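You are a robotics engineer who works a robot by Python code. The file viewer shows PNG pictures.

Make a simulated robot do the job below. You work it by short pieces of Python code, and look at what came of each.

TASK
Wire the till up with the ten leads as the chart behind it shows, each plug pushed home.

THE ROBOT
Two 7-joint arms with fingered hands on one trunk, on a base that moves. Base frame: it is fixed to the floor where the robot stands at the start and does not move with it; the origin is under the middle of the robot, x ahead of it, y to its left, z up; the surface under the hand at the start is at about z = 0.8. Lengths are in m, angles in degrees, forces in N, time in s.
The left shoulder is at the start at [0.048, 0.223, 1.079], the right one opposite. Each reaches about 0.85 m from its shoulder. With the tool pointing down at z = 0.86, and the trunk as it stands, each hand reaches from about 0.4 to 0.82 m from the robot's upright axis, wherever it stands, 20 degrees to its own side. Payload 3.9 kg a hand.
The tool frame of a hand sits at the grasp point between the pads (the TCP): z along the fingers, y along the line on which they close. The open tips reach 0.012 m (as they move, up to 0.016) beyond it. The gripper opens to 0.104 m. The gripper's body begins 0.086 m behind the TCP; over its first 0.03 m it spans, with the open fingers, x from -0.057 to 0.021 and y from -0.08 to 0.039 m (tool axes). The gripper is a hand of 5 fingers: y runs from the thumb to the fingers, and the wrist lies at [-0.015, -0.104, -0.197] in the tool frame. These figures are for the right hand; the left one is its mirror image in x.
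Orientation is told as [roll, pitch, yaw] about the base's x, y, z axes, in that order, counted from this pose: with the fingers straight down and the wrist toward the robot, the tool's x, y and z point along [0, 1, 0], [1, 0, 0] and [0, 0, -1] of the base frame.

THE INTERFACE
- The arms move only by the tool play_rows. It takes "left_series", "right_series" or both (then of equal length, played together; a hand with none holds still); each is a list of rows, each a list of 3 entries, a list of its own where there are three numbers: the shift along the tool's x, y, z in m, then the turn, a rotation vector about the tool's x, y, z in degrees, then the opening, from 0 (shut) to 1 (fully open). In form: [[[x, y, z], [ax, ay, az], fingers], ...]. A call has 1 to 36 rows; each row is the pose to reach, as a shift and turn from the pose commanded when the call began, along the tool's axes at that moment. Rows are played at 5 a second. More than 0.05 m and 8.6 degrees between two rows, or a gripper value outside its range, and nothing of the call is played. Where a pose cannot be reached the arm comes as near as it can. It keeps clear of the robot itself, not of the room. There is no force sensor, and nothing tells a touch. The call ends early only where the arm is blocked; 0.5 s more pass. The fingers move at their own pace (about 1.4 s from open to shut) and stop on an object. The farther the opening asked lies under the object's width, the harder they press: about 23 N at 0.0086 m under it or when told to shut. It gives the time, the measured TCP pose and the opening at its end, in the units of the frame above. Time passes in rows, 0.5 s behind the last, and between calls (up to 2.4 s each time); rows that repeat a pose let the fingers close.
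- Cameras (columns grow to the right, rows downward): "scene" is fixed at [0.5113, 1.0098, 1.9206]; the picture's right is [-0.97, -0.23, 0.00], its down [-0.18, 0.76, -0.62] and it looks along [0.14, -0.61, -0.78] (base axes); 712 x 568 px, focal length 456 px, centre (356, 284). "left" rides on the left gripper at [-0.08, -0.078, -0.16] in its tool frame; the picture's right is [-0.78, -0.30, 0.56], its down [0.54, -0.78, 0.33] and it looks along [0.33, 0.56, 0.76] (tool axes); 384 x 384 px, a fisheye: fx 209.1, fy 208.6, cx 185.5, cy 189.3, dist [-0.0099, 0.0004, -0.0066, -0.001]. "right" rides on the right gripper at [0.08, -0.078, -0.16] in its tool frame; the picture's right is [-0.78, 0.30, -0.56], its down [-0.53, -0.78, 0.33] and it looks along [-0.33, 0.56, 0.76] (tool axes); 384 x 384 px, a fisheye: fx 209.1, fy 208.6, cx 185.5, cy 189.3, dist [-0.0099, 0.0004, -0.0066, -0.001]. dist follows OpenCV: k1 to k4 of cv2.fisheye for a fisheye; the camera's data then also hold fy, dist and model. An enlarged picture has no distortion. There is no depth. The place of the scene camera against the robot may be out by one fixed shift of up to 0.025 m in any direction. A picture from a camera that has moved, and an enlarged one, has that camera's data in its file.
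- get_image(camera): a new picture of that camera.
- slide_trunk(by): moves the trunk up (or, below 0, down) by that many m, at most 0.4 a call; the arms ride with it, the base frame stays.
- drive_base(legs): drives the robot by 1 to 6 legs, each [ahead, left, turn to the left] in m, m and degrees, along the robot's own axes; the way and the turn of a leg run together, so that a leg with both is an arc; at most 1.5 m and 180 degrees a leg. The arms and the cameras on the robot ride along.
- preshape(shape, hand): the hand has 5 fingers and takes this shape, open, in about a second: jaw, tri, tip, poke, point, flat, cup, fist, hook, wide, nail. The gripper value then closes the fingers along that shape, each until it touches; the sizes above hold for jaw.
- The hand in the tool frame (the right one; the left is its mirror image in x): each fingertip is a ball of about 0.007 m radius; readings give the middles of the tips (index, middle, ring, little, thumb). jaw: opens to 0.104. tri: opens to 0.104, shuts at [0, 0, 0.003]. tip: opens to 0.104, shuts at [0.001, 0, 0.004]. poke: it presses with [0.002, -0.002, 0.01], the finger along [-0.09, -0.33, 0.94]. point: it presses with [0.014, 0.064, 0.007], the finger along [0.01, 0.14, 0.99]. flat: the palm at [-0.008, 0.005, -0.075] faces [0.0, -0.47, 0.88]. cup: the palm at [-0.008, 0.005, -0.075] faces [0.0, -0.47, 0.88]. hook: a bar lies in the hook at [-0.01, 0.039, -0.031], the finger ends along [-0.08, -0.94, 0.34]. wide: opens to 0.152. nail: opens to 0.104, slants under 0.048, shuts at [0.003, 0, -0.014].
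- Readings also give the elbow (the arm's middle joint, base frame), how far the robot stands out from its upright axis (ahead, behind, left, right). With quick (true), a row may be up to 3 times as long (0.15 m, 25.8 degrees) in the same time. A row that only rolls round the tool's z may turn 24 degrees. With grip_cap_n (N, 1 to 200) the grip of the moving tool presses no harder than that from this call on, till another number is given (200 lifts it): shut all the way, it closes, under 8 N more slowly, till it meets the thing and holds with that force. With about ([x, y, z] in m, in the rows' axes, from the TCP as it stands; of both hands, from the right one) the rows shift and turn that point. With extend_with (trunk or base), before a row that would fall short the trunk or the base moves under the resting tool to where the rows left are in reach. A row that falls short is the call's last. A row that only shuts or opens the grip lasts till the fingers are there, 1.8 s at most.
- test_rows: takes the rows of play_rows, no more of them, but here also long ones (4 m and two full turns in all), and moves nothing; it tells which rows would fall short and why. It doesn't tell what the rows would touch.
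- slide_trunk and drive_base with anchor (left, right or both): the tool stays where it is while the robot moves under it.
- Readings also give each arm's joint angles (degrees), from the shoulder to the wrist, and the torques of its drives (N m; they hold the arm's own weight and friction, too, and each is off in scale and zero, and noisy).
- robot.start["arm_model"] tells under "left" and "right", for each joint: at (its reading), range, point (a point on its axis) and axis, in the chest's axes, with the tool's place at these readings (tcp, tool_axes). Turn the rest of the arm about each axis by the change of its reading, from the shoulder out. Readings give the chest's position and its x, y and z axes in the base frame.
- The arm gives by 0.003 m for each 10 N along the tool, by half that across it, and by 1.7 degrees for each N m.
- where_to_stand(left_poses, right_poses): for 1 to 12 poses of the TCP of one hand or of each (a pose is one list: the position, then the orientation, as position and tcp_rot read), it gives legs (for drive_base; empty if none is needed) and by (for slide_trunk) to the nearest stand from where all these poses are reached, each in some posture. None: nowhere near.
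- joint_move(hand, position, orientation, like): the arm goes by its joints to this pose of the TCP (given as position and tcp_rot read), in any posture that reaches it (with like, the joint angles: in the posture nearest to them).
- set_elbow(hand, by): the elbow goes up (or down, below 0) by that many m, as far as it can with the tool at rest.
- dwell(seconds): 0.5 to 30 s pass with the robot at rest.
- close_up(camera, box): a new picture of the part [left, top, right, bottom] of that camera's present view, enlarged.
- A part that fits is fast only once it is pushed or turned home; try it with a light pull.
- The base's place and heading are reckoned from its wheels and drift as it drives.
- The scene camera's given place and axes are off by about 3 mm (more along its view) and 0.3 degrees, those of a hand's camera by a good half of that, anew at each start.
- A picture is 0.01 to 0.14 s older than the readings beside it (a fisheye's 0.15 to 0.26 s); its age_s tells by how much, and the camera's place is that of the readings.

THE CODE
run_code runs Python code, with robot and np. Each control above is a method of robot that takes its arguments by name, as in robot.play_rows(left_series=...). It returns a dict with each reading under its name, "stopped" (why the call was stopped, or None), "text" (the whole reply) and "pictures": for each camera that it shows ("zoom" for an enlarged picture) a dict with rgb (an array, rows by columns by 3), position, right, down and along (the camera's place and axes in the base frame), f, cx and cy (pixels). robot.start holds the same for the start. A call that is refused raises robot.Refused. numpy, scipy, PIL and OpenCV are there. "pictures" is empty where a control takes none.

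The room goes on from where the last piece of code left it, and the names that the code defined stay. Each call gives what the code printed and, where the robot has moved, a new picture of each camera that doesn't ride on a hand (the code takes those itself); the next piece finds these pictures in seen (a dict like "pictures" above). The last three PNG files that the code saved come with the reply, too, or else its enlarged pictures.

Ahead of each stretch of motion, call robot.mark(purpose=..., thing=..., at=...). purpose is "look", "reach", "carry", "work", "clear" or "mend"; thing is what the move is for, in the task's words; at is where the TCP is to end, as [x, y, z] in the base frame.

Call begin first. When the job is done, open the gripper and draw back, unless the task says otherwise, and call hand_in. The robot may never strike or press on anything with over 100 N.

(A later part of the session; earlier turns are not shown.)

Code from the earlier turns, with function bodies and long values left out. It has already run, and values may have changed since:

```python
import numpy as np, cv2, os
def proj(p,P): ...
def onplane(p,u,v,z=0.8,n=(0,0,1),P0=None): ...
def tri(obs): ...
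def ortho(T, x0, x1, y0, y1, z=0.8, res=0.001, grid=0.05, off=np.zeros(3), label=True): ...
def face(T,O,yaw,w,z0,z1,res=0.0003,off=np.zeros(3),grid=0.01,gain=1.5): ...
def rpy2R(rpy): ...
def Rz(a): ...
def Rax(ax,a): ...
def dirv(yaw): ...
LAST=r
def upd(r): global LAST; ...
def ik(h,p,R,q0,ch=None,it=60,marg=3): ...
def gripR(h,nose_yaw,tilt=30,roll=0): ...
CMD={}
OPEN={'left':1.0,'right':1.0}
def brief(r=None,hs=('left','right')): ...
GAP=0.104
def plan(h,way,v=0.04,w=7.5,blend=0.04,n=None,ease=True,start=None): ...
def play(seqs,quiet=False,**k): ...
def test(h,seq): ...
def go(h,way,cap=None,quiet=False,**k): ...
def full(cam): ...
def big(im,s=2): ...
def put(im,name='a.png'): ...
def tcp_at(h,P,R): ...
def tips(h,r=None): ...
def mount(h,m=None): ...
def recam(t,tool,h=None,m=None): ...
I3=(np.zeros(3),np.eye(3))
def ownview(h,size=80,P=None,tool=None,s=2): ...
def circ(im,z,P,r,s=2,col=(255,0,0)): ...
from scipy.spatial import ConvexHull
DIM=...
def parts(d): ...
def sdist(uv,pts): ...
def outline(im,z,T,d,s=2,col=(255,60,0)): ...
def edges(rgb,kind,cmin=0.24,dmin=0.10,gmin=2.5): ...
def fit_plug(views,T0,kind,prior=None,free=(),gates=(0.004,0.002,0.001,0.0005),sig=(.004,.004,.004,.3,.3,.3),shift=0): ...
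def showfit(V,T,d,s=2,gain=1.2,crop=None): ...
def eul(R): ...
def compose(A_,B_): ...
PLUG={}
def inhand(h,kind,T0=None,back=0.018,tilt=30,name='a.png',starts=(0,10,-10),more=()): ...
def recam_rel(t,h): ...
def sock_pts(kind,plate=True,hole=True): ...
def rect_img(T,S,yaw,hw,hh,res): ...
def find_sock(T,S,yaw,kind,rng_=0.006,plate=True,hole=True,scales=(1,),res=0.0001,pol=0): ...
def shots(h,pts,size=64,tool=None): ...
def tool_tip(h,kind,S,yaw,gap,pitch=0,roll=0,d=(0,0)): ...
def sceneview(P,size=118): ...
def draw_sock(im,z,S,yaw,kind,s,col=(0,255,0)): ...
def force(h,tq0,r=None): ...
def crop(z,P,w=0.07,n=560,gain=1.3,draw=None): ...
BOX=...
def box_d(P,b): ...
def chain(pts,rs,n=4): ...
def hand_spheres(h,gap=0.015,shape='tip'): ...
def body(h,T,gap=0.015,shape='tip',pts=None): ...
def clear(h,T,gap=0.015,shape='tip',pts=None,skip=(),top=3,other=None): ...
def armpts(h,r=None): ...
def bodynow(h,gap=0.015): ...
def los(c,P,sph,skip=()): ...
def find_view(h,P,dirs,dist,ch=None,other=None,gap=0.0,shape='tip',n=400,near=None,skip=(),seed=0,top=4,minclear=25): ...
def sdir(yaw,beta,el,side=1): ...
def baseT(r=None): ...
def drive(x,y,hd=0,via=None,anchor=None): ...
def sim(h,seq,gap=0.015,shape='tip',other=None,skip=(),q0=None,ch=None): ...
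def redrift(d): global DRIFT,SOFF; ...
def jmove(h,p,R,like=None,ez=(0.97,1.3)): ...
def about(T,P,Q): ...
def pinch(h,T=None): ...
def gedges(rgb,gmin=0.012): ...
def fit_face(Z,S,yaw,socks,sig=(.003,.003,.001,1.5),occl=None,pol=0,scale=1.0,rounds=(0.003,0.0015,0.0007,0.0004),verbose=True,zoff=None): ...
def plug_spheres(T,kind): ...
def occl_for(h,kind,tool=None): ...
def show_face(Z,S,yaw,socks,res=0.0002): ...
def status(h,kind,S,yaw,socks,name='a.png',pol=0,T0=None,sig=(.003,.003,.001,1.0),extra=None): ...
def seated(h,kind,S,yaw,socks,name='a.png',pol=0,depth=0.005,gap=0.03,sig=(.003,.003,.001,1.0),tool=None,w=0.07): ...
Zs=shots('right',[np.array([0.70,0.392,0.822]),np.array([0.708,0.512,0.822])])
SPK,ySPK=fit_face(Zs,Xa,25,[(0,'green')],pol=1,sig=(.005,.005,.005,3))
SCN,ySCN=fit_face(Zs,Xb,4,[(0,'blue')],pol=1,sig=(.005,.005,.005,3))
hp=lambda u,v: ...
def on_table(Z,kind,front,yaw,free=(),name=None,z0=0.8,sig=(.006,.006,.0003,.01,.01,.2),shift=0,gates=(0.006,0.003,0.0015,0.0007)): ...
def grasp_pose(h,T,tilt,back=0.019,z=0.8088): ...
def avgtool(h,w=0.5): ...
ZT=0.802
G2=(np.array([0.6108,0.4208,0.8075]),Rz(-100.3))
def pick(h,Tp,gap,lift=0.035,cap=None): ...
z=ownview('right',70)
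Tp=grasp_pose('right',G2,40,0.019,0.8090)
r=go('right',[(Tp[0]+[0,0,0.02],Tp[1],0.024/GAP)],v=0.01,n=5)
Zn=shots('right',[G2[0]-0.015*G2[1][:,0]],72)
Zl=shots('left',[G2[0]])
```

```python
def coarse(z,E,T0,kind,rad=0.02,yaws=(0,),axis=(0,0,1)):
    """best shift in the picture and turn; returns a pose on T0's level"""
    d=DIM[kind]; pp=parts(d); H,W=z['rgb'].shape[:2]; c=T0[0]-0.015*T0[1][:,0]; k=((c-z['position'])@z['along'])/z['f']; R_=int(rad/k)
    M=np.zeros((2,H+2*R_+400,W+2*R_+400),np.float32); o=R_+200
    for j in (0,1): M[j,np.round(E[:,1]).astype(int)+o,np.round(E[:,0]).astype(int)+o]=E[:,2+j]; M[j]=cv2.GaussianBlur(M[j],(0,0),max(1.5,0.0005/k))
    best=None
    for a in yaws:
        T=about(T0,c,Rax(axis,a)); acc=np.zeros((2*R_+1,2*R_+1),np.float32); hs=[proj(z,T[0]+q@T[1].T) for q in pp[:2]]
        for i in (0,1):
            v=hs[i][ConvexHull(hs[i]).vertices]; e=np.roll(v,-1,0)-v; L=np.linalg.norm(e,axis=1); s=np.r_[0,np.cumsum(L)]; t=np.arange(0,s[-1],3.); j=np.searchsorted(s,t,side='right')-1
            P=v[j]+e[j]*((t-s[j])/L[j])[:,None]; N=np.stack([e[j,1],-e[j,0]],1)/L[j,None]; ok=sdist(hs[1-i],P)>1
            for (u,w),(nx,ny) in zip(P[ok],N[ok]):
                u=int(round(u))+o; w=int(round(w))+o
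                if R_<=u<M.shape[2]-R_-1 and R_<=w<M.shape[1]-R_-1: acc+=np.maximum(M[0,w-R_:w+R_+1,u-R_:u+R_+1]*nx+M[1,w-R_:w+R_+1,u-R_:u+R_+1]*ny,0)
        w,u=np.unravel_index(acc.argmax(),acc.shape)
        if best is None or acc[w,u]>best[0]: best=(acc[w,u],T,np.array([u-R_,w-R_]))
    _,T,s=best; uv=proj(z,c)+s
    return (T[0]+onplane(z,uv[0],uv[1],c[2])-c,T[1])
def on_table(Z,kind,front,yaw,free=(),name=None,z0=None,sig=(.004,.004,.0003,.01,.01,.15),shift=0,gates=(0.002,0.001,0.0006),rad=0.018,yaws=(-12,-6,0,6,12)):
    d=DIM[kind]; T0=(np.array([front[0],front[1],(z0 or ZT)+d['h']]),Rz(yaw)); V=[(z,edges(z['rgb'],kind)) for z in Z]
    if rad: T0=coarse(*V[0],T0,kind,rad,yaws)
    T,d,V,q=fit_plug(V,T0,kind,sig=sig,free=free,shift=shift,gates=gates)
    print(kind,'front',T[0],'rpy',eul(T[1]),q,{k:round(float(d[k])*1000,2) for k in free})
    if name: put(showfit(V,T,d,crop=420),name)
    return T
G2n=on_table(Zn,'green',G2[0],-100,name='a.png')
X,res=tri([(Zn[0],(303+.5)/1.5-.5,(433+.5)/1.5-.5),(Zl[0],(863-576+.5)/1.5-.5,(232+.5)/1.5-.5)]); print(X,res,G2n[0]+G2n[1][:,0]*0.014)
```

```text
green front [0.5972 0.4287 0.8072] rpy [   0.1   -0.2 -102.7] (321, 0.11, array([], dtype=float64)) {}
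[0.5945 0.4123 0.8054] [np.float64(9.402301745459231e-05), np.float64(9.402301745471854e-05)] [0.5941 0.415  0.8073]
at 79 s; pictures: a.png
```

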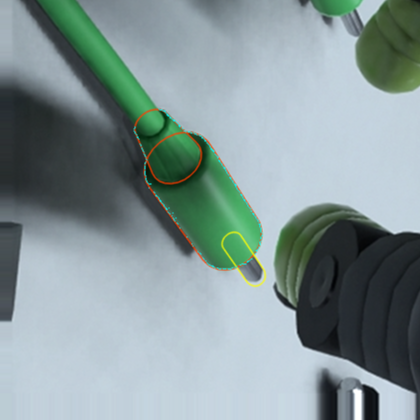

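```python
ZT=0.800
def grasp_pose(h,T,tilt,back=0.019,z=0.8065,level=2.0):
    yaw=eul(T[1])[2]; R=gripR(h,yaw,tilt,level*(1 if h=='right' else -1)); P=T[0]-back*dirv(yaw); P[2]=z; return (tcp_at(h,P,R),R)
G2=(X-0.0135*dirv(-102.7),Rz(-102.7)); Tp=grasp_pose('right',G2,40)
print((Tp[0]+np.array(LAST['right_fingertips'])[[0,4]]@Tp[1].T))
seq=plan('right',[(Tp[0]+[0,0,0.012],Tp[1],0.022/GAP,0.006),(Tp[0],Tp[1],0.022/GAP)],v=0.012)
tq=np.array(LAST['right_joint torques'])
r=play({'right':seq}); print(force('right',tq),np.array(r['right_fingertips'])[[0,4]])
za=ownview('right',70)
r=play({'right':[(Tp[0],Tp[1],0.0)]},grip_cap_n=8); print(force('right',tq),np.array(r['right_fingertips'])[[0,4]],r['t'])
```

```text
[[0.6202 0.4393 0.8072]
 [0.5835 0.4481 0.807 ]]
right [0.6022 0.4451 0.8127] [-40.4, -2.3, -12.4] gap 0.0218 q [  92   -2 -103   84   42 -110   72] elb [0.42 0.3  1.04] err mm [ 0.2 -0.7  3.2] deg 0.6
[-1.4  0.5 -2.7] [[ 0.0002  0.0176  0.004 ]
 [-0.001  -0.0185  0.0033]]
right [0.6027 0.4448 0.8128] [-40.4, -2.4, -12.5] gap 0.0061 q [  92   -2 -103   84   41 -110   72] elb [0.42 0.3  1.04] err mm [ 0.7 -1.   3.3] deg 0.6
[-2.   1.3 -3.9] [[ 0.0005  0.0109  0.0042]
 [-0.0013 -0.0105  0.003 ]] 82.0
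at 82 s; pictures: scene, 552_zoom.png
```

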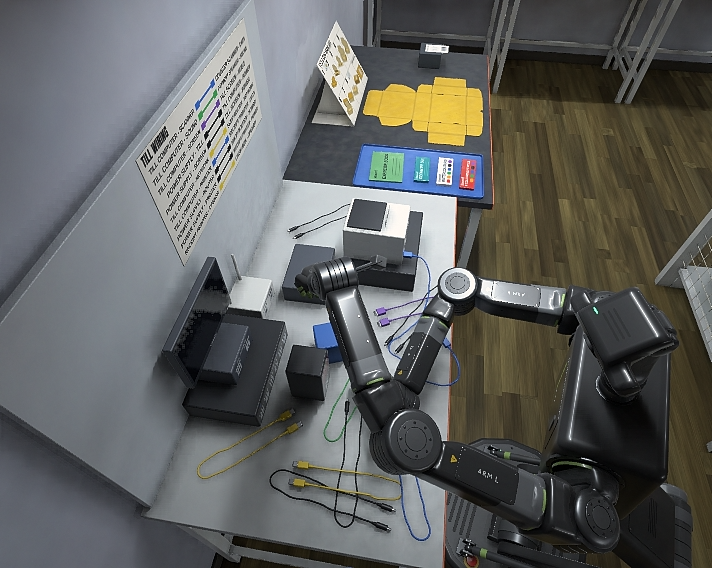

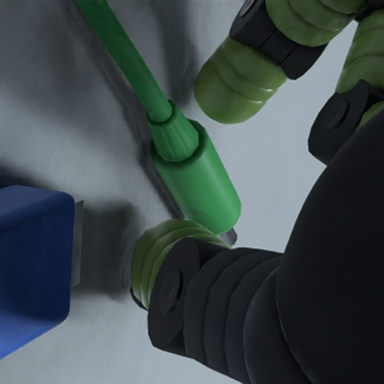

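```python
z=ownview('right',70); put(np.hstack([big(za['rgb'],1.6),big(z['rgb'],1.6)]),'b.png')
```

```text
at 82 s; pictures: b.png
```

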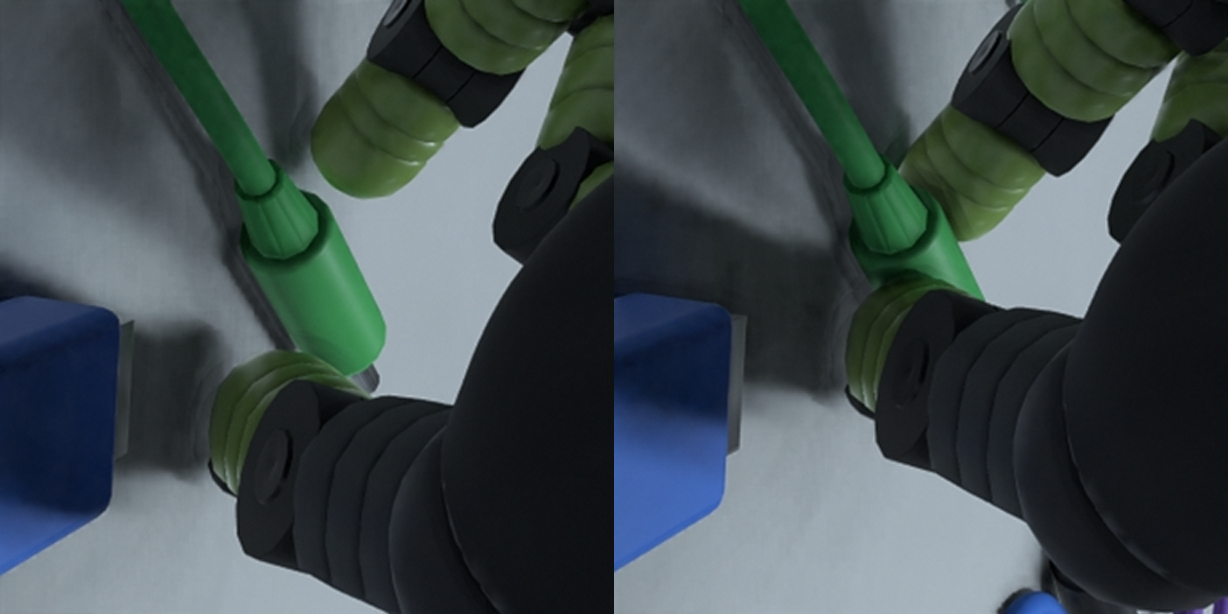

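```python
robot.mark(purpose='carry',thing='green lead plug',at=[0.665,0.372,0.83])
r=go('right',[(Tp[0]+[0,0,0.035],Tp[1],0)],v=0.008); print(np.array(r['right_fingertips'])[[0,4]])
```

```text
right [0.6019 0.4458 0.8452] [-40.3, -2.1, -12.5] gap 0.0036 q [  96   -2 -102   86   46 -111   71] elb [0.43 0.3  1.07] err mm [-0.1 -0.   0.7] deg 0.4
[[ 0.0009  0.0099  0.0048]
 [-0.0002 -0.0109  0.0034]]
at 84 s; pictures: scene
```

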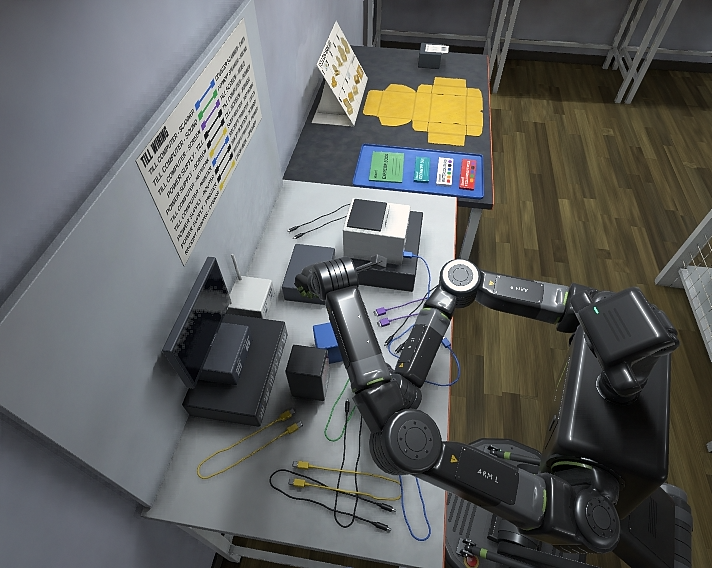

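```python
z=ownview('right',70); T=inhand('right','green',tilt=40,back=0.019,name='a.png')
zl=shots('left',[pinch('right')])[0]; W=compose(CMD['right'],T)
put(np.hstack([crop(z,pinch('right'),0.06),crop(zl,pinch('right'),0.08,draw=lambda im,s:outline(im,zl,W,DIM['green'],s))]),'b.png')
```

```text
pinch in plug frame mm [-17.8  -0.    2.2] plug in base [0.5968 0.4262 0.8399] rpy [   2.1   -3.  -104.2] (183, 0.1, array([], dtype=float64))
at 84 s; pictures: a.png, b.png
```

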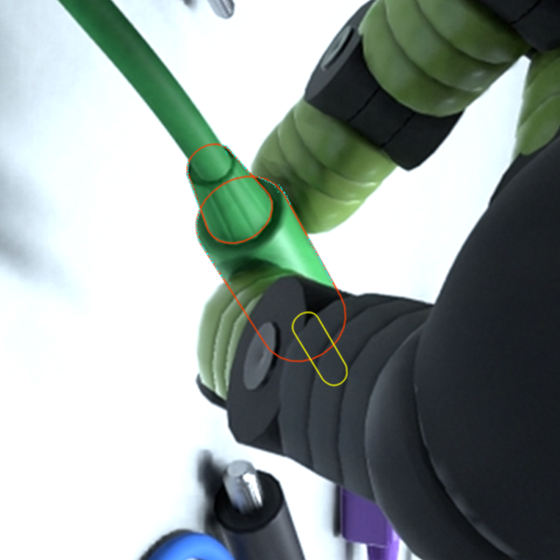

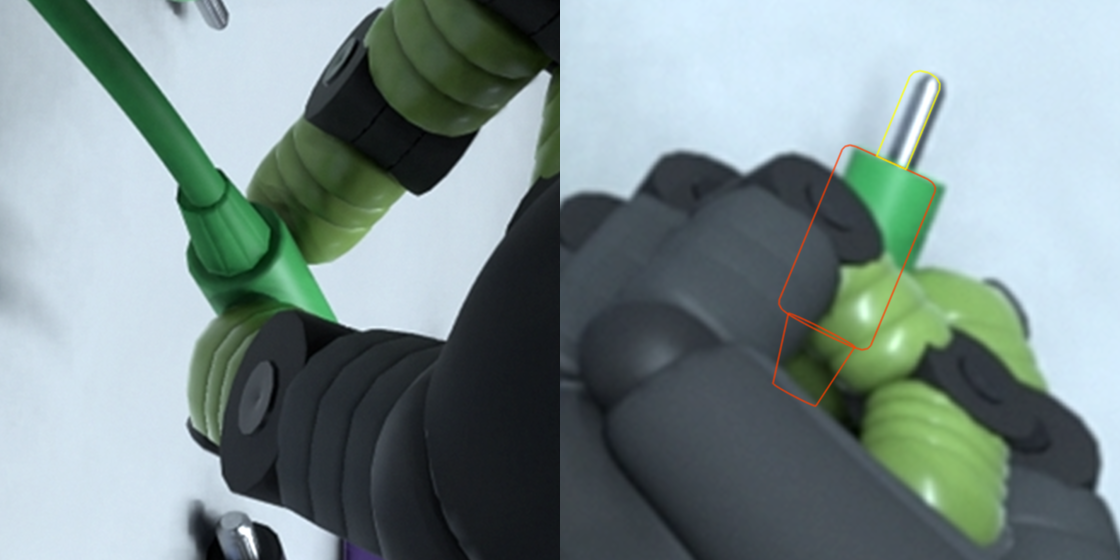

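```python
def face_top(Z,S,yaw,w=0.12,z0=0.79,z1=0.96,res=0.0004): return face(Z,S[:2],yaw,w,z0,z1,res,gain=1.2)
put(np.hstack([face_top(Zs,SPK,ySPK),face_top(Zs,SCN,ySCN)]))
def visible(h,tool,kind,S,yaw):
    P,N,K=sock_pts(kind); X=S-P[:,:1]*dirv(yaw+90)+P[:,1:]*np.array([0,0,1.]); occ=occl_for(h,kind,tool); c=compose(tool,mount(h))[0]
    d=X-c; L=np.linalg.norm(d,axis=1); d/=L[:,None]; cc=occ[:,:3]-c; al=d@cc.T
    return round(1-(((cc**2).sum(1)-al**2<(occ[:,3]+0.001)**2)&(al>0.02)&(al<L[:,None])).any(1).mean(),2)
S_=np.array([0.7075,0.390,0.8225]); y_=25.8
for gap in (0.003,0.012,0.025):
    print(gap,[visible('right',tool_tip('right','green',S_,y_,gap,d=(0,dz)),'green',S_,y_) for dz in (0,0.01,0.02,0.03,0.04,0.05,0.06)])
def setbox(k,S,yaw,off=None):
    b=BOX[k]; off=b[3]/2 if off is None else off; c=S+dirv(yaw+90)*off; BOX[k]=((c[0],c[1]),yaw)+b[2:]
setbox('speaker',S_,y_); setbox('scanner',SCN+[0.001,0,0],ySCN)
Tv=tool_tip('right','green',S_,y_,0.012,d=(0,0.04))
Rs=rpy2R([0,0,-55]); Ps=S_+dirv(y_)*0.033; Ps[2]=0.888+0.011
wr=[([0.60,0.43,0.90],gripR('right',-75,38),0),(Tv[0]+[-0.04,-0.01,0.03],gripR('right',5,38),0),(Tv[0],Tv[1],0)]
sr=plan('right',wr); sl=plan('left',[(Ps+[0,0,0.012],Rs,0.016/GAP)],n=len(sr))
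sim('right',sr); sim('left',sl,None,'jaw'); print(test('right',sr))
def mutual(sr,sl,shapes=('tip','jaw')):
    qr=np.array(LAST['right_joint angles']); ql=np.array(LAST['left_joint angles']); out=[]
    for a,b in zip(sr,sl):
        qr,e,pr=ik('right',a[0],a[1],qr); ql,e,pl=ik('left',b[0],b[1],ql)
        c=[x for x in clear('right',a[:2],a[2]*GAP,shapes[0],pr,top=30,other=body('left',b[:2],b[2]*GAP,shapes[1],pl)) if x[1].startswith('other')][0]; out.append(c)
    print('mutual',min(out))
mutual(sr,sl)
```

```text
0.003 [np.float64(0.06), np.float64(0.13), np.float64(0.39), np.float64(0.78), np.float64(1.0), np.float64(1.0), np.float64(1.0)]
0.012 [np.float64(0.0), np.float64(0.12), np.float64(0.34), np.float64(0.72), np.float64(0.94), np.float64(1.0), np.float64(1.0)]
0.025 [np.float64(0.0), np.float64(0.13), np.float64(0.3), np.float64(0.58), np.float64(0.84), np.float64(1.0), np.float64(1.0)]
right rows 20 clear (36.8, 'speaker', 'thumb', 19) margin 5 ikerr 0.0001 q [  94.   35.  -92.   73.  134.  -59. -119.]
left rows 20 clear (12.0, 'speaker', 'index', 19) margin 33 ikerr 0.0001 q [101.  10. -91.  58.  90. -55.   5.]
every row is in reach
right fingertips at the last pose, as now bent (base frame): [[0.663, 0.38, 0.864], [0.643, 0.356, 0.918], [0.652, 0.358, 0.934], [0.658, 0.36, 0.946], [0.673, 0.362, 0.867]]
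mutual (48.1, 'other thumb', 'little')
at 84 s; pictures: scene, a.png
```

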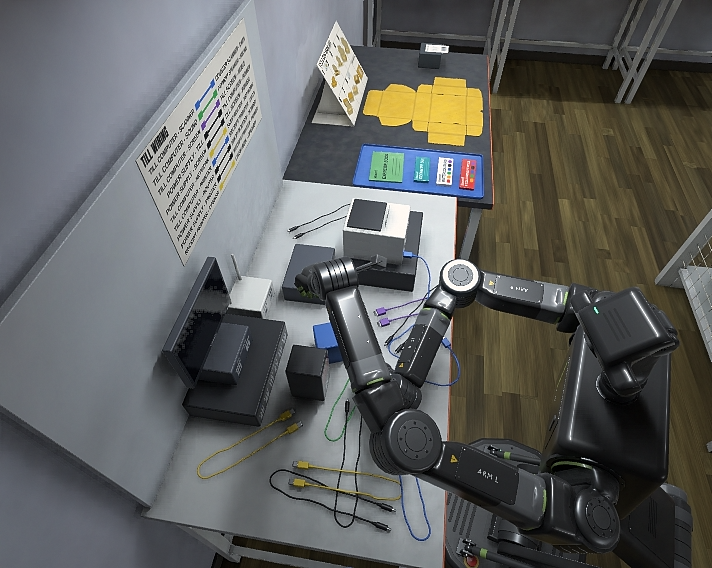

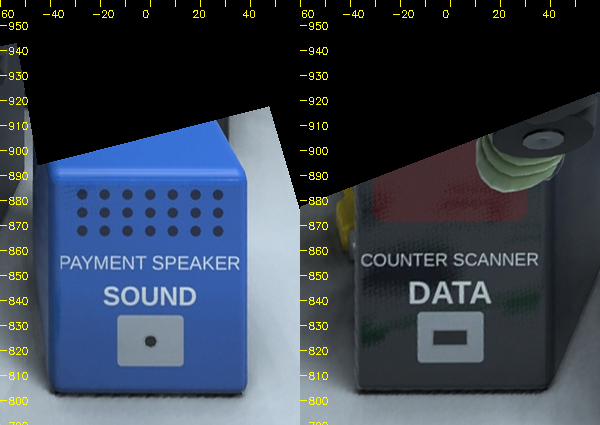

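```python
BOX['speaker']=(BOX['speaker'][0],y_,0.068,0.077,0.8,0.891); setbox('speaker',S_,y_)
BOX['scanner']=(BOX['scanner'][0],ySCN,0.09,0.077,0.8,0.943); setbox('scanner',SCN+[0.001,0,0],ySCN)
Ps[2]=0.891+0.011
sl=plan('left',[(Ps+[0,0,0.008],Rs,0.016/GAP)],n=len(sr))
r=play({'right':sr,'left':sl})
```

```text
right [0.6654 0.3699 0.8699] [-37.2, 0.1, 117.3] gap 0.0 q [  94   35  -91   73  133  -59 -119] elb [0.33 0.11 1.06] err mm [-0.5 -0.5  1.7] deg 0.3
left [0.7376 0.4032 0.9094] [0.1, 0.1, -55.0] gap 0.0167 q [102  10 -91  58  90 -55   5] elb [0.51 0.75 1.1 ] err mm [ 0.4 -1.2 -0.6] deg 0.1
at 89 s; pictures: scene
```

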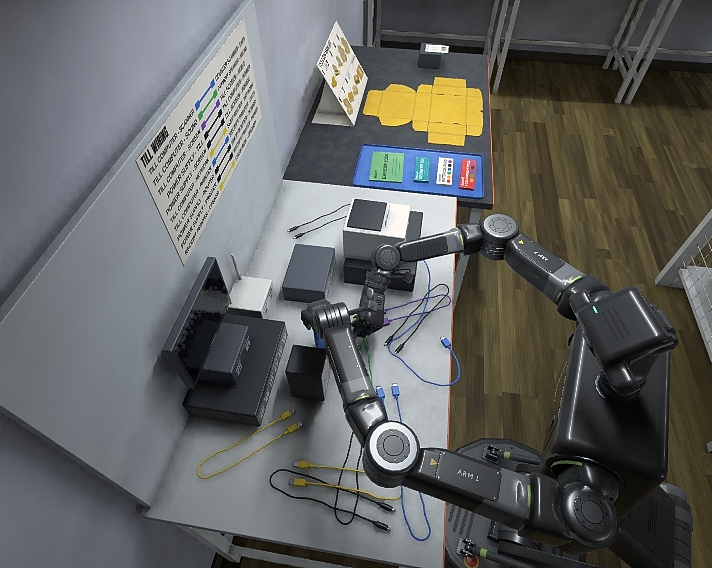

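```python
T=inhand('right','green',T0=PLUG['right'],starts=(0,),name='c.png')
def locate(h,S,yaw,socks,kind,pol=1,rng_=0.008,name='a.png',sig=(.003,.003,.001,1.0),tool=None):
    r_=-dirv(yaw+90); Z=shots(h,[S+r_*o for o,k in socks],tool=tool)
    if rng_:
        o,k=socks[0]; X,q,im=find_sock(Z,S+r_*o,yaw,k,rng_=rng_,pol=pol); X=X-r_*o; c=Z[0]['position']; X=c+(X-c)*(S[2]-c[2])/(X[2]-c[2])
    else: X=S
    Sf,yf=fit_face(Z,X,yaw,socks,occl=occl_for(h,kind,tool) if kind else None,pol=pol,sig=sig)
    if name: put(show_face(Z,Sf,yf,socks,0.00015 if len(socks)<3 else 0.0002),name)
    return Sf,yf,Z
Sf,yf,Zr=locate('right',S_,y_,[(0,'green')],'green')
zl=shots('left',[S_+[-0.01,0,0.02]])[0]; W=compose(CMD['right'],T)
put(crop(zl,S_+[-0.01,0,0.02],0.09,700,draw=lambda im,s:(outline(im,zl,W,DIM['green'],s),draw_sock(im,zl,Sf,yf,'green',s))),'b.png')
```

```text
pinch in plug frame mm [-18.4   0.    2.9] plug in base [0.6835 0.3798 0.8625] rpy [-0.   0.  26.9] (0, nan, array([], dtype=float64))
face [0.7047 0.3891 0.8231] yaw 25.4 moved mm [-0.6 -0.7  0.6] n 191 rms 0.08
at 89 s; pictures: c.png, a.png, b.png
```

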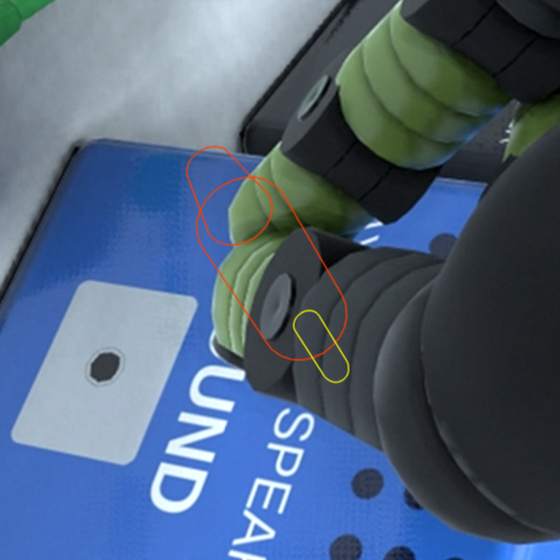

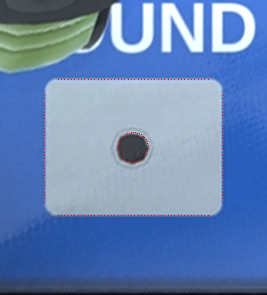

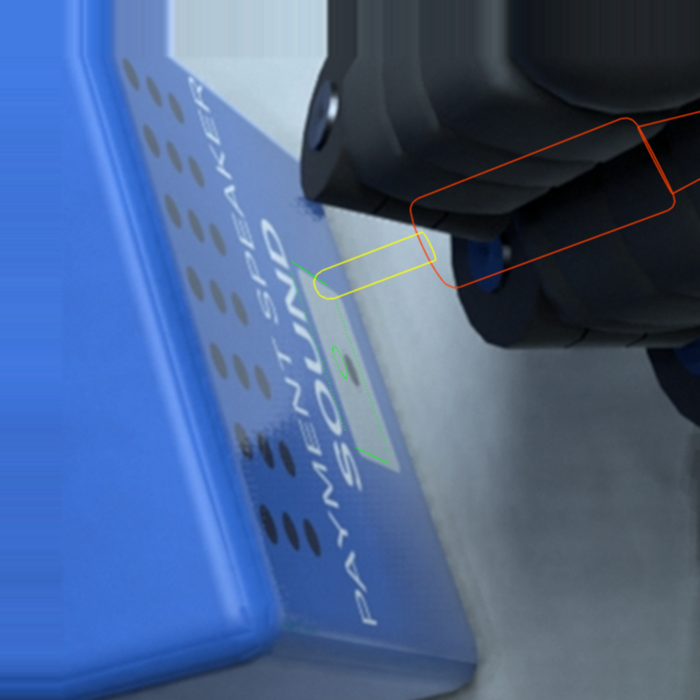

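```python
SPK,ySPK=Sf,yf
put(np.hstack([big(full('left')['rgb'],1.8),big(full('right')['rgb'],1.8)]))
def handmap(h,x0,x1,y0,y1,step=0.09,size=96,res=0.0005,z=0.803):
    pts=[np.array([x,y,0.8]) for x in np.arange(x0+step/2,x1,step) for y in np.arange(y0+step/2,y1,step)]
    c=compose(CMD[h],mount(h)); pts=[P for P in pts if (P-c[0])@c[1][:,2]>0.45*np.linalg.norm(P-c[0])]
    Z=shots(h,pts,size); return Z,ortho(Z,x0,x1,y0,y1,z=z,res=res)
Zm,im=handmap('left',0.4,0.8,0.15,0.7); put(im,'b.png')
```

```text
at 89 s; pictures: a.png, b.png
```

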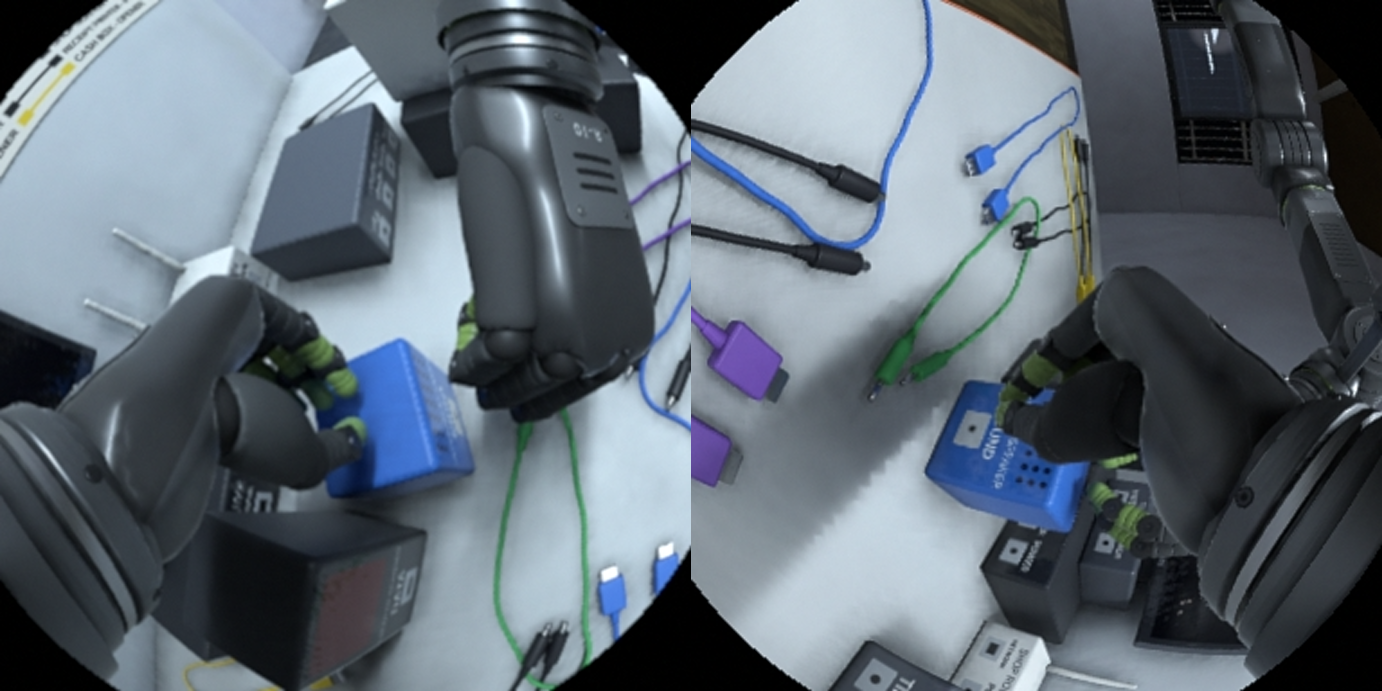

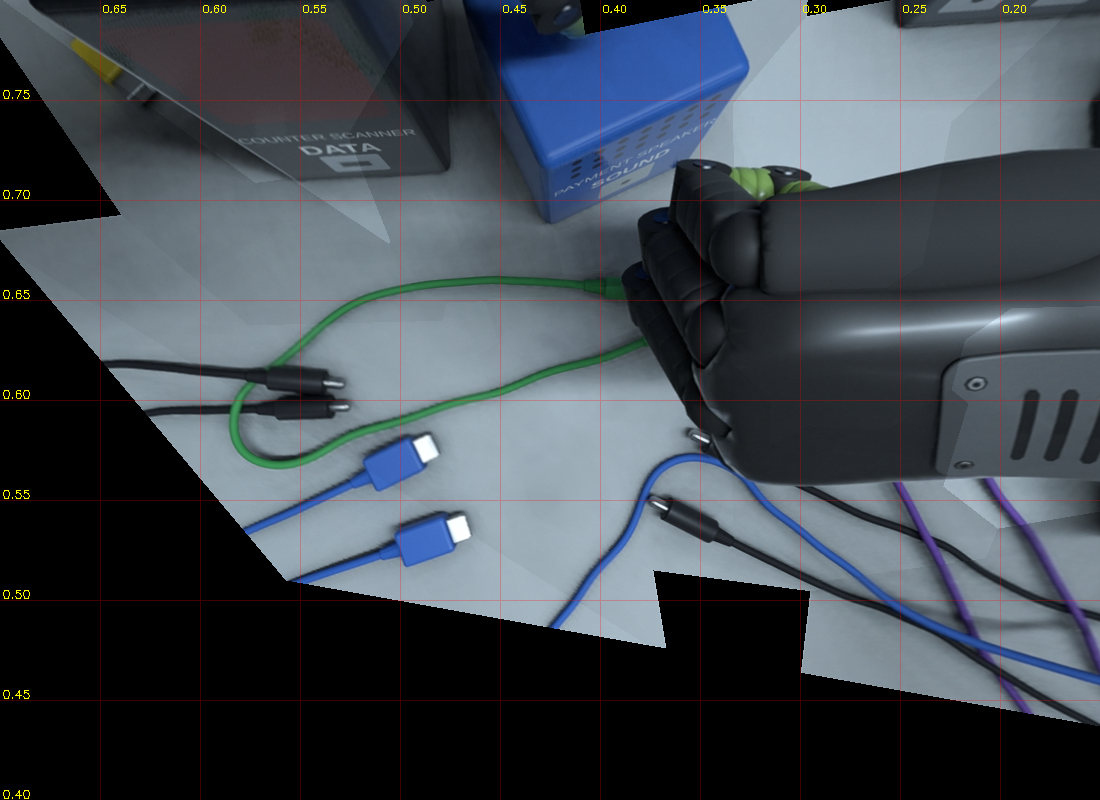

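```python
robot.mark(purpose='mend',thing='green lead plug',at=[0.64,0.36,0.80])
Rg=gripR('right',-72,35)
sr=plan('right',[(CMD['right'][0]+[-0.04,0.0,0.05],gripR('right',0,36),0.02/GAP)])
sim('right',sr,other=bodynow('left'))
play({'right':sr})
r=upd(robot.preshape(shape='nail',hand='right')); OPEN['right']=1.0; brief(); print(np.array(r['right_fingertips']))
```

```text
right rows 6 clear (39.0, 'other cam', 'palm', 5) margin 32 ikerr 0.0001 q [ 112.   45. -108.  102.  111.  -32.  -67.]
right [0.6256 0.3708 0.9188] [-36.2, 0.1, 90.3] gap 0.019 q [ 113   45 -108  102  112  -32  -68] elb [0.28 0.08 1.14] err mm [-0.3  0.4  0.6] deg 0.4
left [0.7375 0.4032 0.9094] [0.1, 0.2, -55.0] gap 0.0175 q [102  10 -91  58  90 -55   5] elb [0.52 0.75 1.1 ] err mm [ 0.3 -1.2 -0.6] deg 0.2
right [0.6256 0.371  0.9188] [-36.2, 0.1, 90.4] gap 0.0964 q [ 113   45 -108  102  112  -32  -68] elb [0.28 0.08 1.14] err mm [-0.3  0.6  0.6] deg 0.5
[[-0.0003  0.0549  0.0028]
 [-0.0088 -0.0037 -0.0475]
 [-0.0244 -0.0069 -0.0565]
 [-0.036  -0.0078 -0.0615]
 [ 0.0018 -0.0593  0.0021]]
at 92 s; pictures: scene
```

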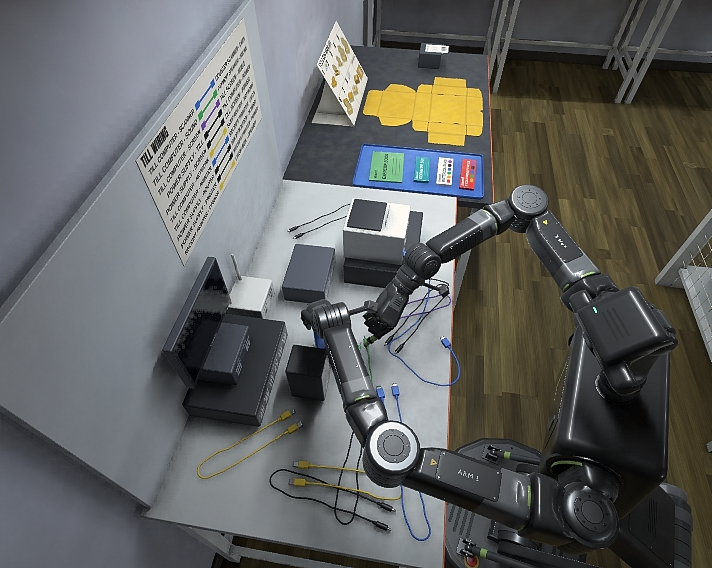

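```python
Zm,im=handmap('right',0.55,0.72,0.28,0.46,step=0.06,size=72,res=0.0003,z=0.8055); put(im,'b.png')
put(big(full('right')['rgb'],1.8))
```

```text
at 99 s; pictures: b.png, a.png
```

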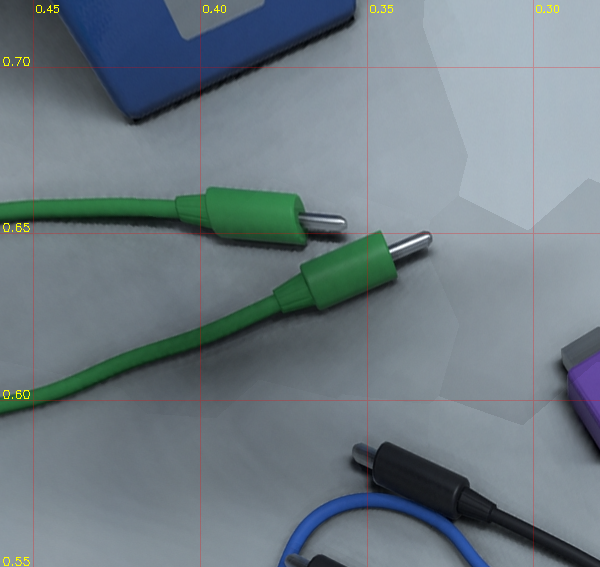

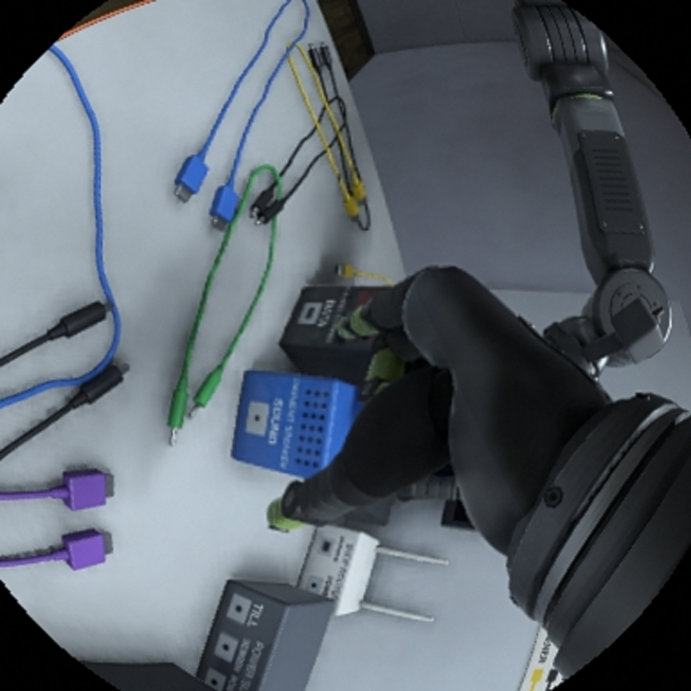

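```python
Ga=on_table(shots('right',[(0.64,0.355,0.805)]),'green',(0.643,0.343),-68,rad=0.006,yaws=(0,))
Rg=gripR('right',-85,35); Pn=np.array([0.645,0.335,0.835])
def PIN(h):
    s=1 if h=='right' else -1
    return np.array([0.003*s,0,-0.012]) if LAST[h+'_shape']=='nail' else np.array([0.0005*s,0,0.0035])
sr=plan('right',[(tcp_at('right',Pn+[-0.01,0,0.04],Rg),gripR('right',-60,35),0.03/GAP),(tcp_at('right',Pn,Rg),Rg,0.022/GAP)])
sim('right',sr,None,other=bodynow('left')); print(test('right',sr))
r=play({'right':sr}); print(np.array(r['right_fingertips']),tips('right'))
```

```text
green front [0.6437 0.3433 0.8055] rpy [  0.    0.1 -66.8] (337, 0.1, array([], dtype=float64)) {}
right rows 14 clear (16.0, 'table', 'index', 13) margin 23 ikerr 0.0001 q [ 104.   21. -113.   97.   44.  -80.   60.]
every row is in reach
right fingertips at the last pose, as now bent (base frame): [[0.7, 0.328, 0.825], [0.64, 0.346, 0.872], [0.638, 0.338, 0.887], [0.637, 0.331, 0.899], [0.587, 0.319, 0.826]]
right [0.6454 0.3266 0.8265] [-35.0, 0.1, 4.9] gap 0.0233 q [ 103   22 -112   98   43  -81   59] elb [0.38 0.18 1.1 ] err mm [-0.4  0.9 -0.4] deg 0.1
[[ 0.0031  0.0176 -0.0137]
 [-0.0088 -0.0037 -0.0475]
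 [-0.0253 -0.0068 -0.0562]
 [-0.036  -0.0078 -0.0615]
 [ 0.002  -0.0189 -0.0158]] [[0.6621 0.3385 0.8359]
 [0.6401 0.3463 0.8705]
 [0.6377 0.3375 0.8871]
 [0.6373 0.3317 0.8975]
 [0.6257 0.3356 0.8383]]
at 105 s; pictures: scene, 630_zoom.png
```

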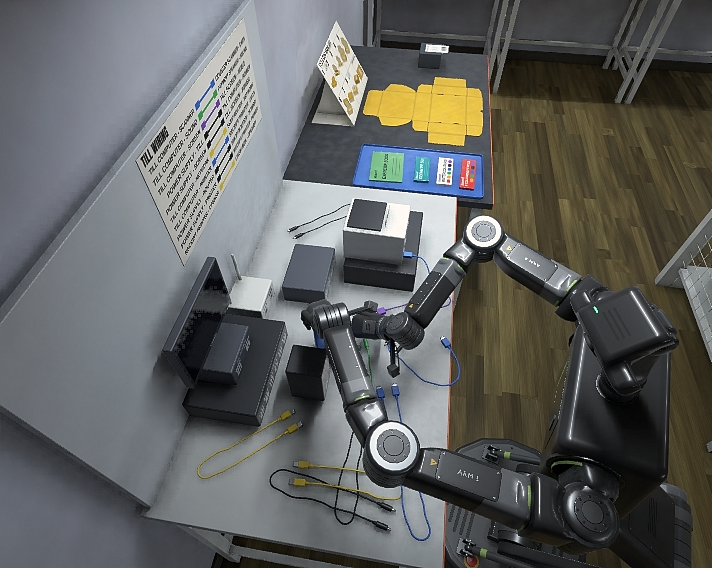

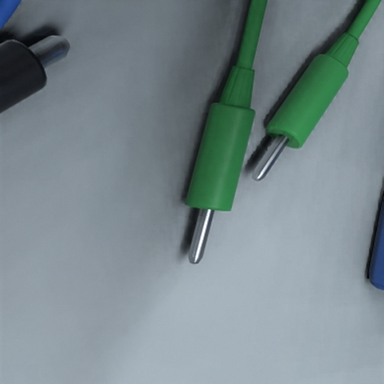

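```python
z=ownview('right',96); zl=shots('left',[pinch('right')],80)[0]; im=big(z['rgb'],1.8)
for T in tips('right')[[0,4]]: circ(im,z,T,0.007,1.8)
put(np.hstack([im,big(zl['rgb'],1.8)]))
zs=sceneview(pinch('right')); put(crop(zs,pinch('right'),0.14,600,1.6),'b.png')
```

```text
at 105 s; pictures: a.png, b.png
```

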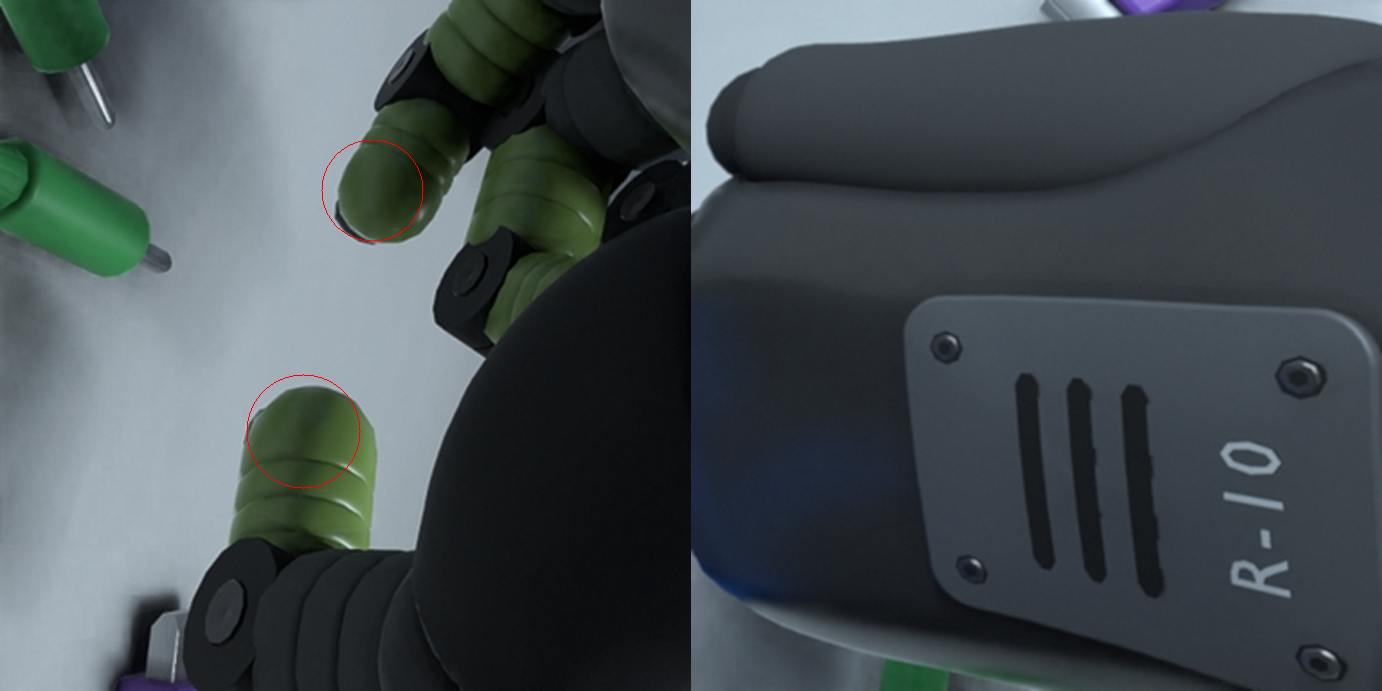

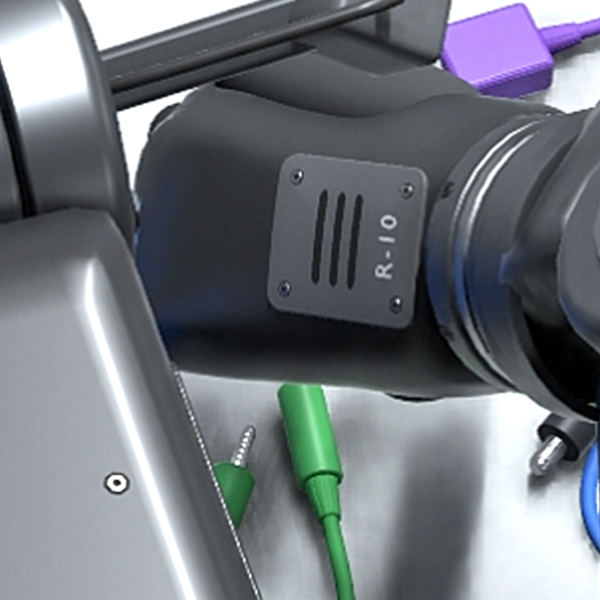

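```python
zt=recam(z,I3); s=1.8
for n,(u,v),x in [('index DIP',(405,65),0.012),('thumb IP',(227,610),0.011),('middle DIP',(470,275),-0.001),('index nail',(350,228),0.003),('thumb nail',(252,420),0.003),('index tip',(385,195),0.003),('thumb tip',(312,445),0.002)]:
    print(n,onplane(zt,(u+.5)/s-.5,(v+.5)/s-.5,n=(1,0,0),P0=(x,0,0)))
zt=recam(za,I3); s=1.6
for n,(u,v),x in [('tip: index DIP',(392,22),0.011),('tip: thumb IP',(275,463),0.009)]:
    print(n,onplane(zt,(u+.5)/s-.5,(v+.5)/s-.5,n=(1,0,0),P0=(x,0,0)))
```

```text
index DIP [ 0.012   0.0284 -0.0267]
thumb IP [ 0.011  -0.0455 -0.0285]
middle DIP [-0.001   0.0002 -0.0362]
index nail [ 0.003   0.0129 -0.0094]
thumb nail [ 0.003  -0.0151 -0.0011]
index tip [ 0.003   0.0163 -0.0161]
thumb tip [ 0.002  -0.0208 -0.0175]
tip: index DIP [ 0.011   0.0214 -0.0157]
tip: thumb IP [ 0.009  -0.0308 -0.0213]
at 105 s; pictures: none, as the robot has not moved
```

```python
def PIN(h):
    s=1 if h=='right' else -1
    return np.array([0.0025*s,-0.0006,-0.0147]) if LAST[h+'_shape']=='nail' else np.array([0.0005*s,0,0.0035])
_hs=hand_spheres
def hand_spheres(h,gap=0.015,shape='tip'):
    if shape!='nail': return _hs(h,gap,shape)
    S,N=_hs(h,gap,'tip'); k=(N!='index')&(N!='thumb'); g=gap/2
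    a=np.array(chain([(0.003,g+.0066,-.0137),(0.005,g*.9+.0185,-.027),(0.009,g*.6+.034,-.042),(0.013,.027,-.076)],[.007,.0085,.009,.011]))
    b=np.array(chain([(0.002,-g-.008,-.0158),(0.002,-g*.9-.0355,-.0285),(0,-g*.55-.04,-.06),(0,-.043,-.095)],[.0075,.0095,.013,.019]))
    ab=np.r_[a,b]
    if h=='left': ab[:,0]*=-1
    return np.r_[ab,S[k]],np.r_[['index']*len(a),['thumb']*len(b),N[k]]
Ta=grasp_pose('right',Ga,35,-0.005,0.8075,2.5)
Gb=(np.array([0.668,0.305,0.8055]),Rz(-68)); Tb=grasp_pose('right',Gb,35,-0.005,0.8085,2.5); Tc=grasp_pose('right',Gb,35,0.019,0.8085,2.5)
for T_ in (Ta,Tb,Tc): print(clear('right',T_,0.022,'nail',skip=('table',),other=bodynow('left')))
seq=plan('right',[(Ta[0]+[0,0,0.012],Ta[1],0.016/GAP,0.006),(Ta[0],Ta[1],0.016/GAP)],v=0.012,w=5); seq+=[(Ta[0],Ta[1],0.0)]
seq+=plan('right',[(Tb[0],Tb[1],0)],v=0.015,start=seq[-1])
r=play({'right':seq},grip_cap_n=5); print(np.array(r['right_fingertips'])[[0,4]])
z=ownview('right',96); put(big(z['rgb'],1.8))
```

```text
[(27.7, 'speaker', 'index'), (74.0, 'other thumb', 'ring'), (95.1, 'scanner', 'index')]
[(23.1, 'speaker', 'index'), (74.1, 'other index', 'middle'), (91.7, 'psu', 'little')]
[(20.6, 'speaker', 'index'), (69.0, 'other index', 'ring'), (101.0, 'scanner', 'index')]
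right [0.6748 0.2909 0.7986] [-34.8, -2.6, 21.9] gap 0.0 q [ 101   31 -115   97   32  -58   49] elb [0.35 0.13 1.09] err mm [ 0.  -0.1  0.7] deg 0.2
[[ 0.005   0.0035 -0.0143]
 [ 0.0016 -0.0069 -0.0147]]
at 109 s; pictures: scene, a.png
```

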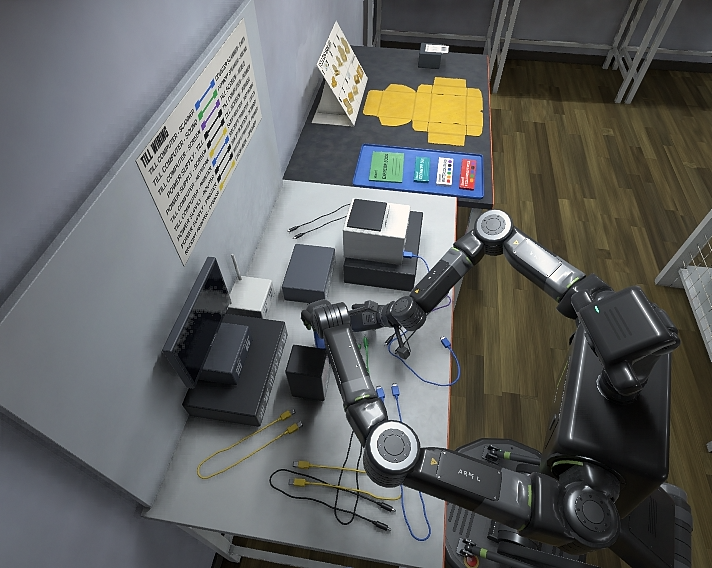

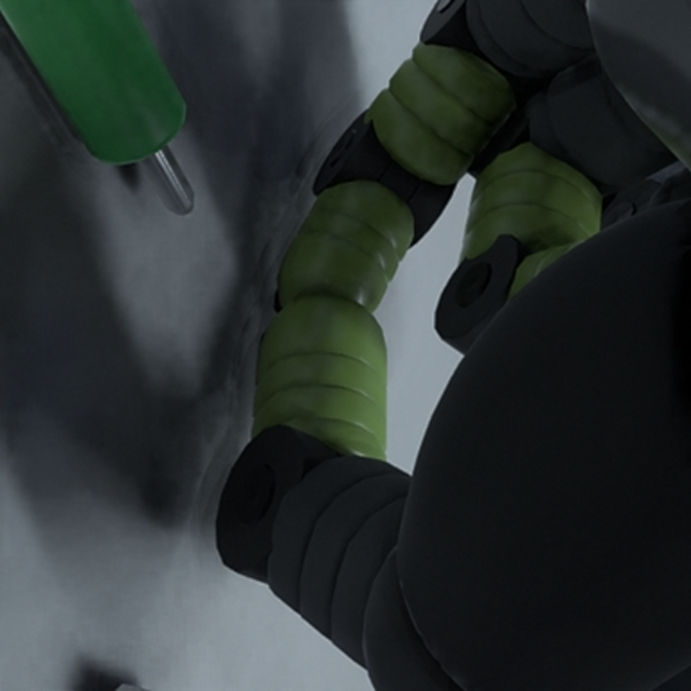

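```python
Zl,im=handmap('left',0.55,0.72,0.28,0.46,step=0.06,size=72,res=0.0003,z=0.8055)
Zm,im2=handmap('right',0.55,0.72,0.28,0.46,step=0.06,size=96,res=0.0003,z=0.8055); put(np.hstack([im,im2]),'b.png')
```

```text
at 109 s; pictures: b.png
```

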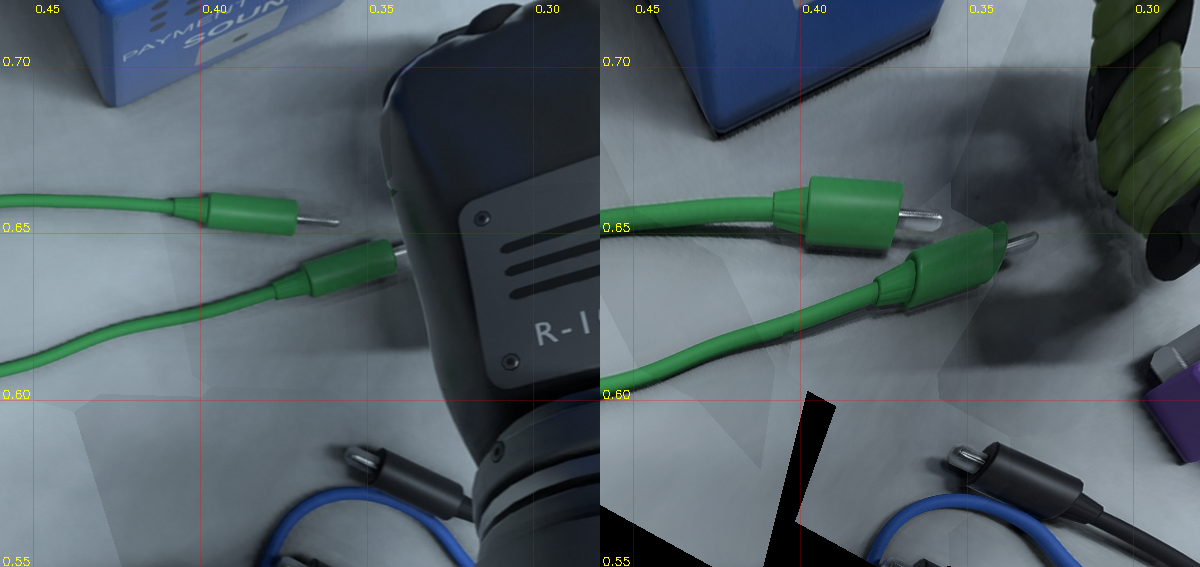

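```python
Ga=(np.array([0.6432,0.3425,0.8055]),Rz(-70)); Ta=grasp_pose('right',Ga,45,0.012,0.8072,2.5)
print(clear('right',Ta,0.02,'nail',other=bodynow('left')))
C=CMD['right']
seq=plan('right',[(C[0]+[0,0,0.012],C[1],0.016/GAP,0.006),(Ta[0]+[0,0,0.02],Ta[1],0.02/GAP,0.008),(Ta[0],Ta[1],0.02/GAP)],v=0.015,w=5)
tq=np.array(LAST['right_joint torques'])
r=play({'right':seq}); za=ownview('right',90)
r=play({'right':[(Ta[0],Ta[1],0.0)]},grip_cap_n=5); print(np.array(r['right_fingertips'])[[0,4]])
z=ownview('right',90); put(np.hstack([big(za['rgb'],1.7),big(z['rgb'],1.7)]))
```

```text
[(-0.1, 'table', 'index'), (26.2, 'speaker', 'index'), (69.7, 'other thumb', 'palm')]
right [0.6451 0.3433 0.8019] [-44.9, -2.7, 20.0] gap 0.0197 q [ 101   21 -118  103   27  -78   58] elb [0.38 0.18 1.08] err mm [0.9 0.6 3.3] deg 0.2
right [0.6456 0.3436 0.8019] [-45.0, -2.7, 19.9] gap 0.0072 q [ 101   21 -118  103   27  -78   58] elb [0.38 0.18 1.08] err mm [1.4 0.9 3.3] deg 0.2
[[ 0.0043  0.0086 -0.0139]
 [ 0.0022 -0.0123 -0.0149]]
at 113 s; pictures: scene, a.png
```

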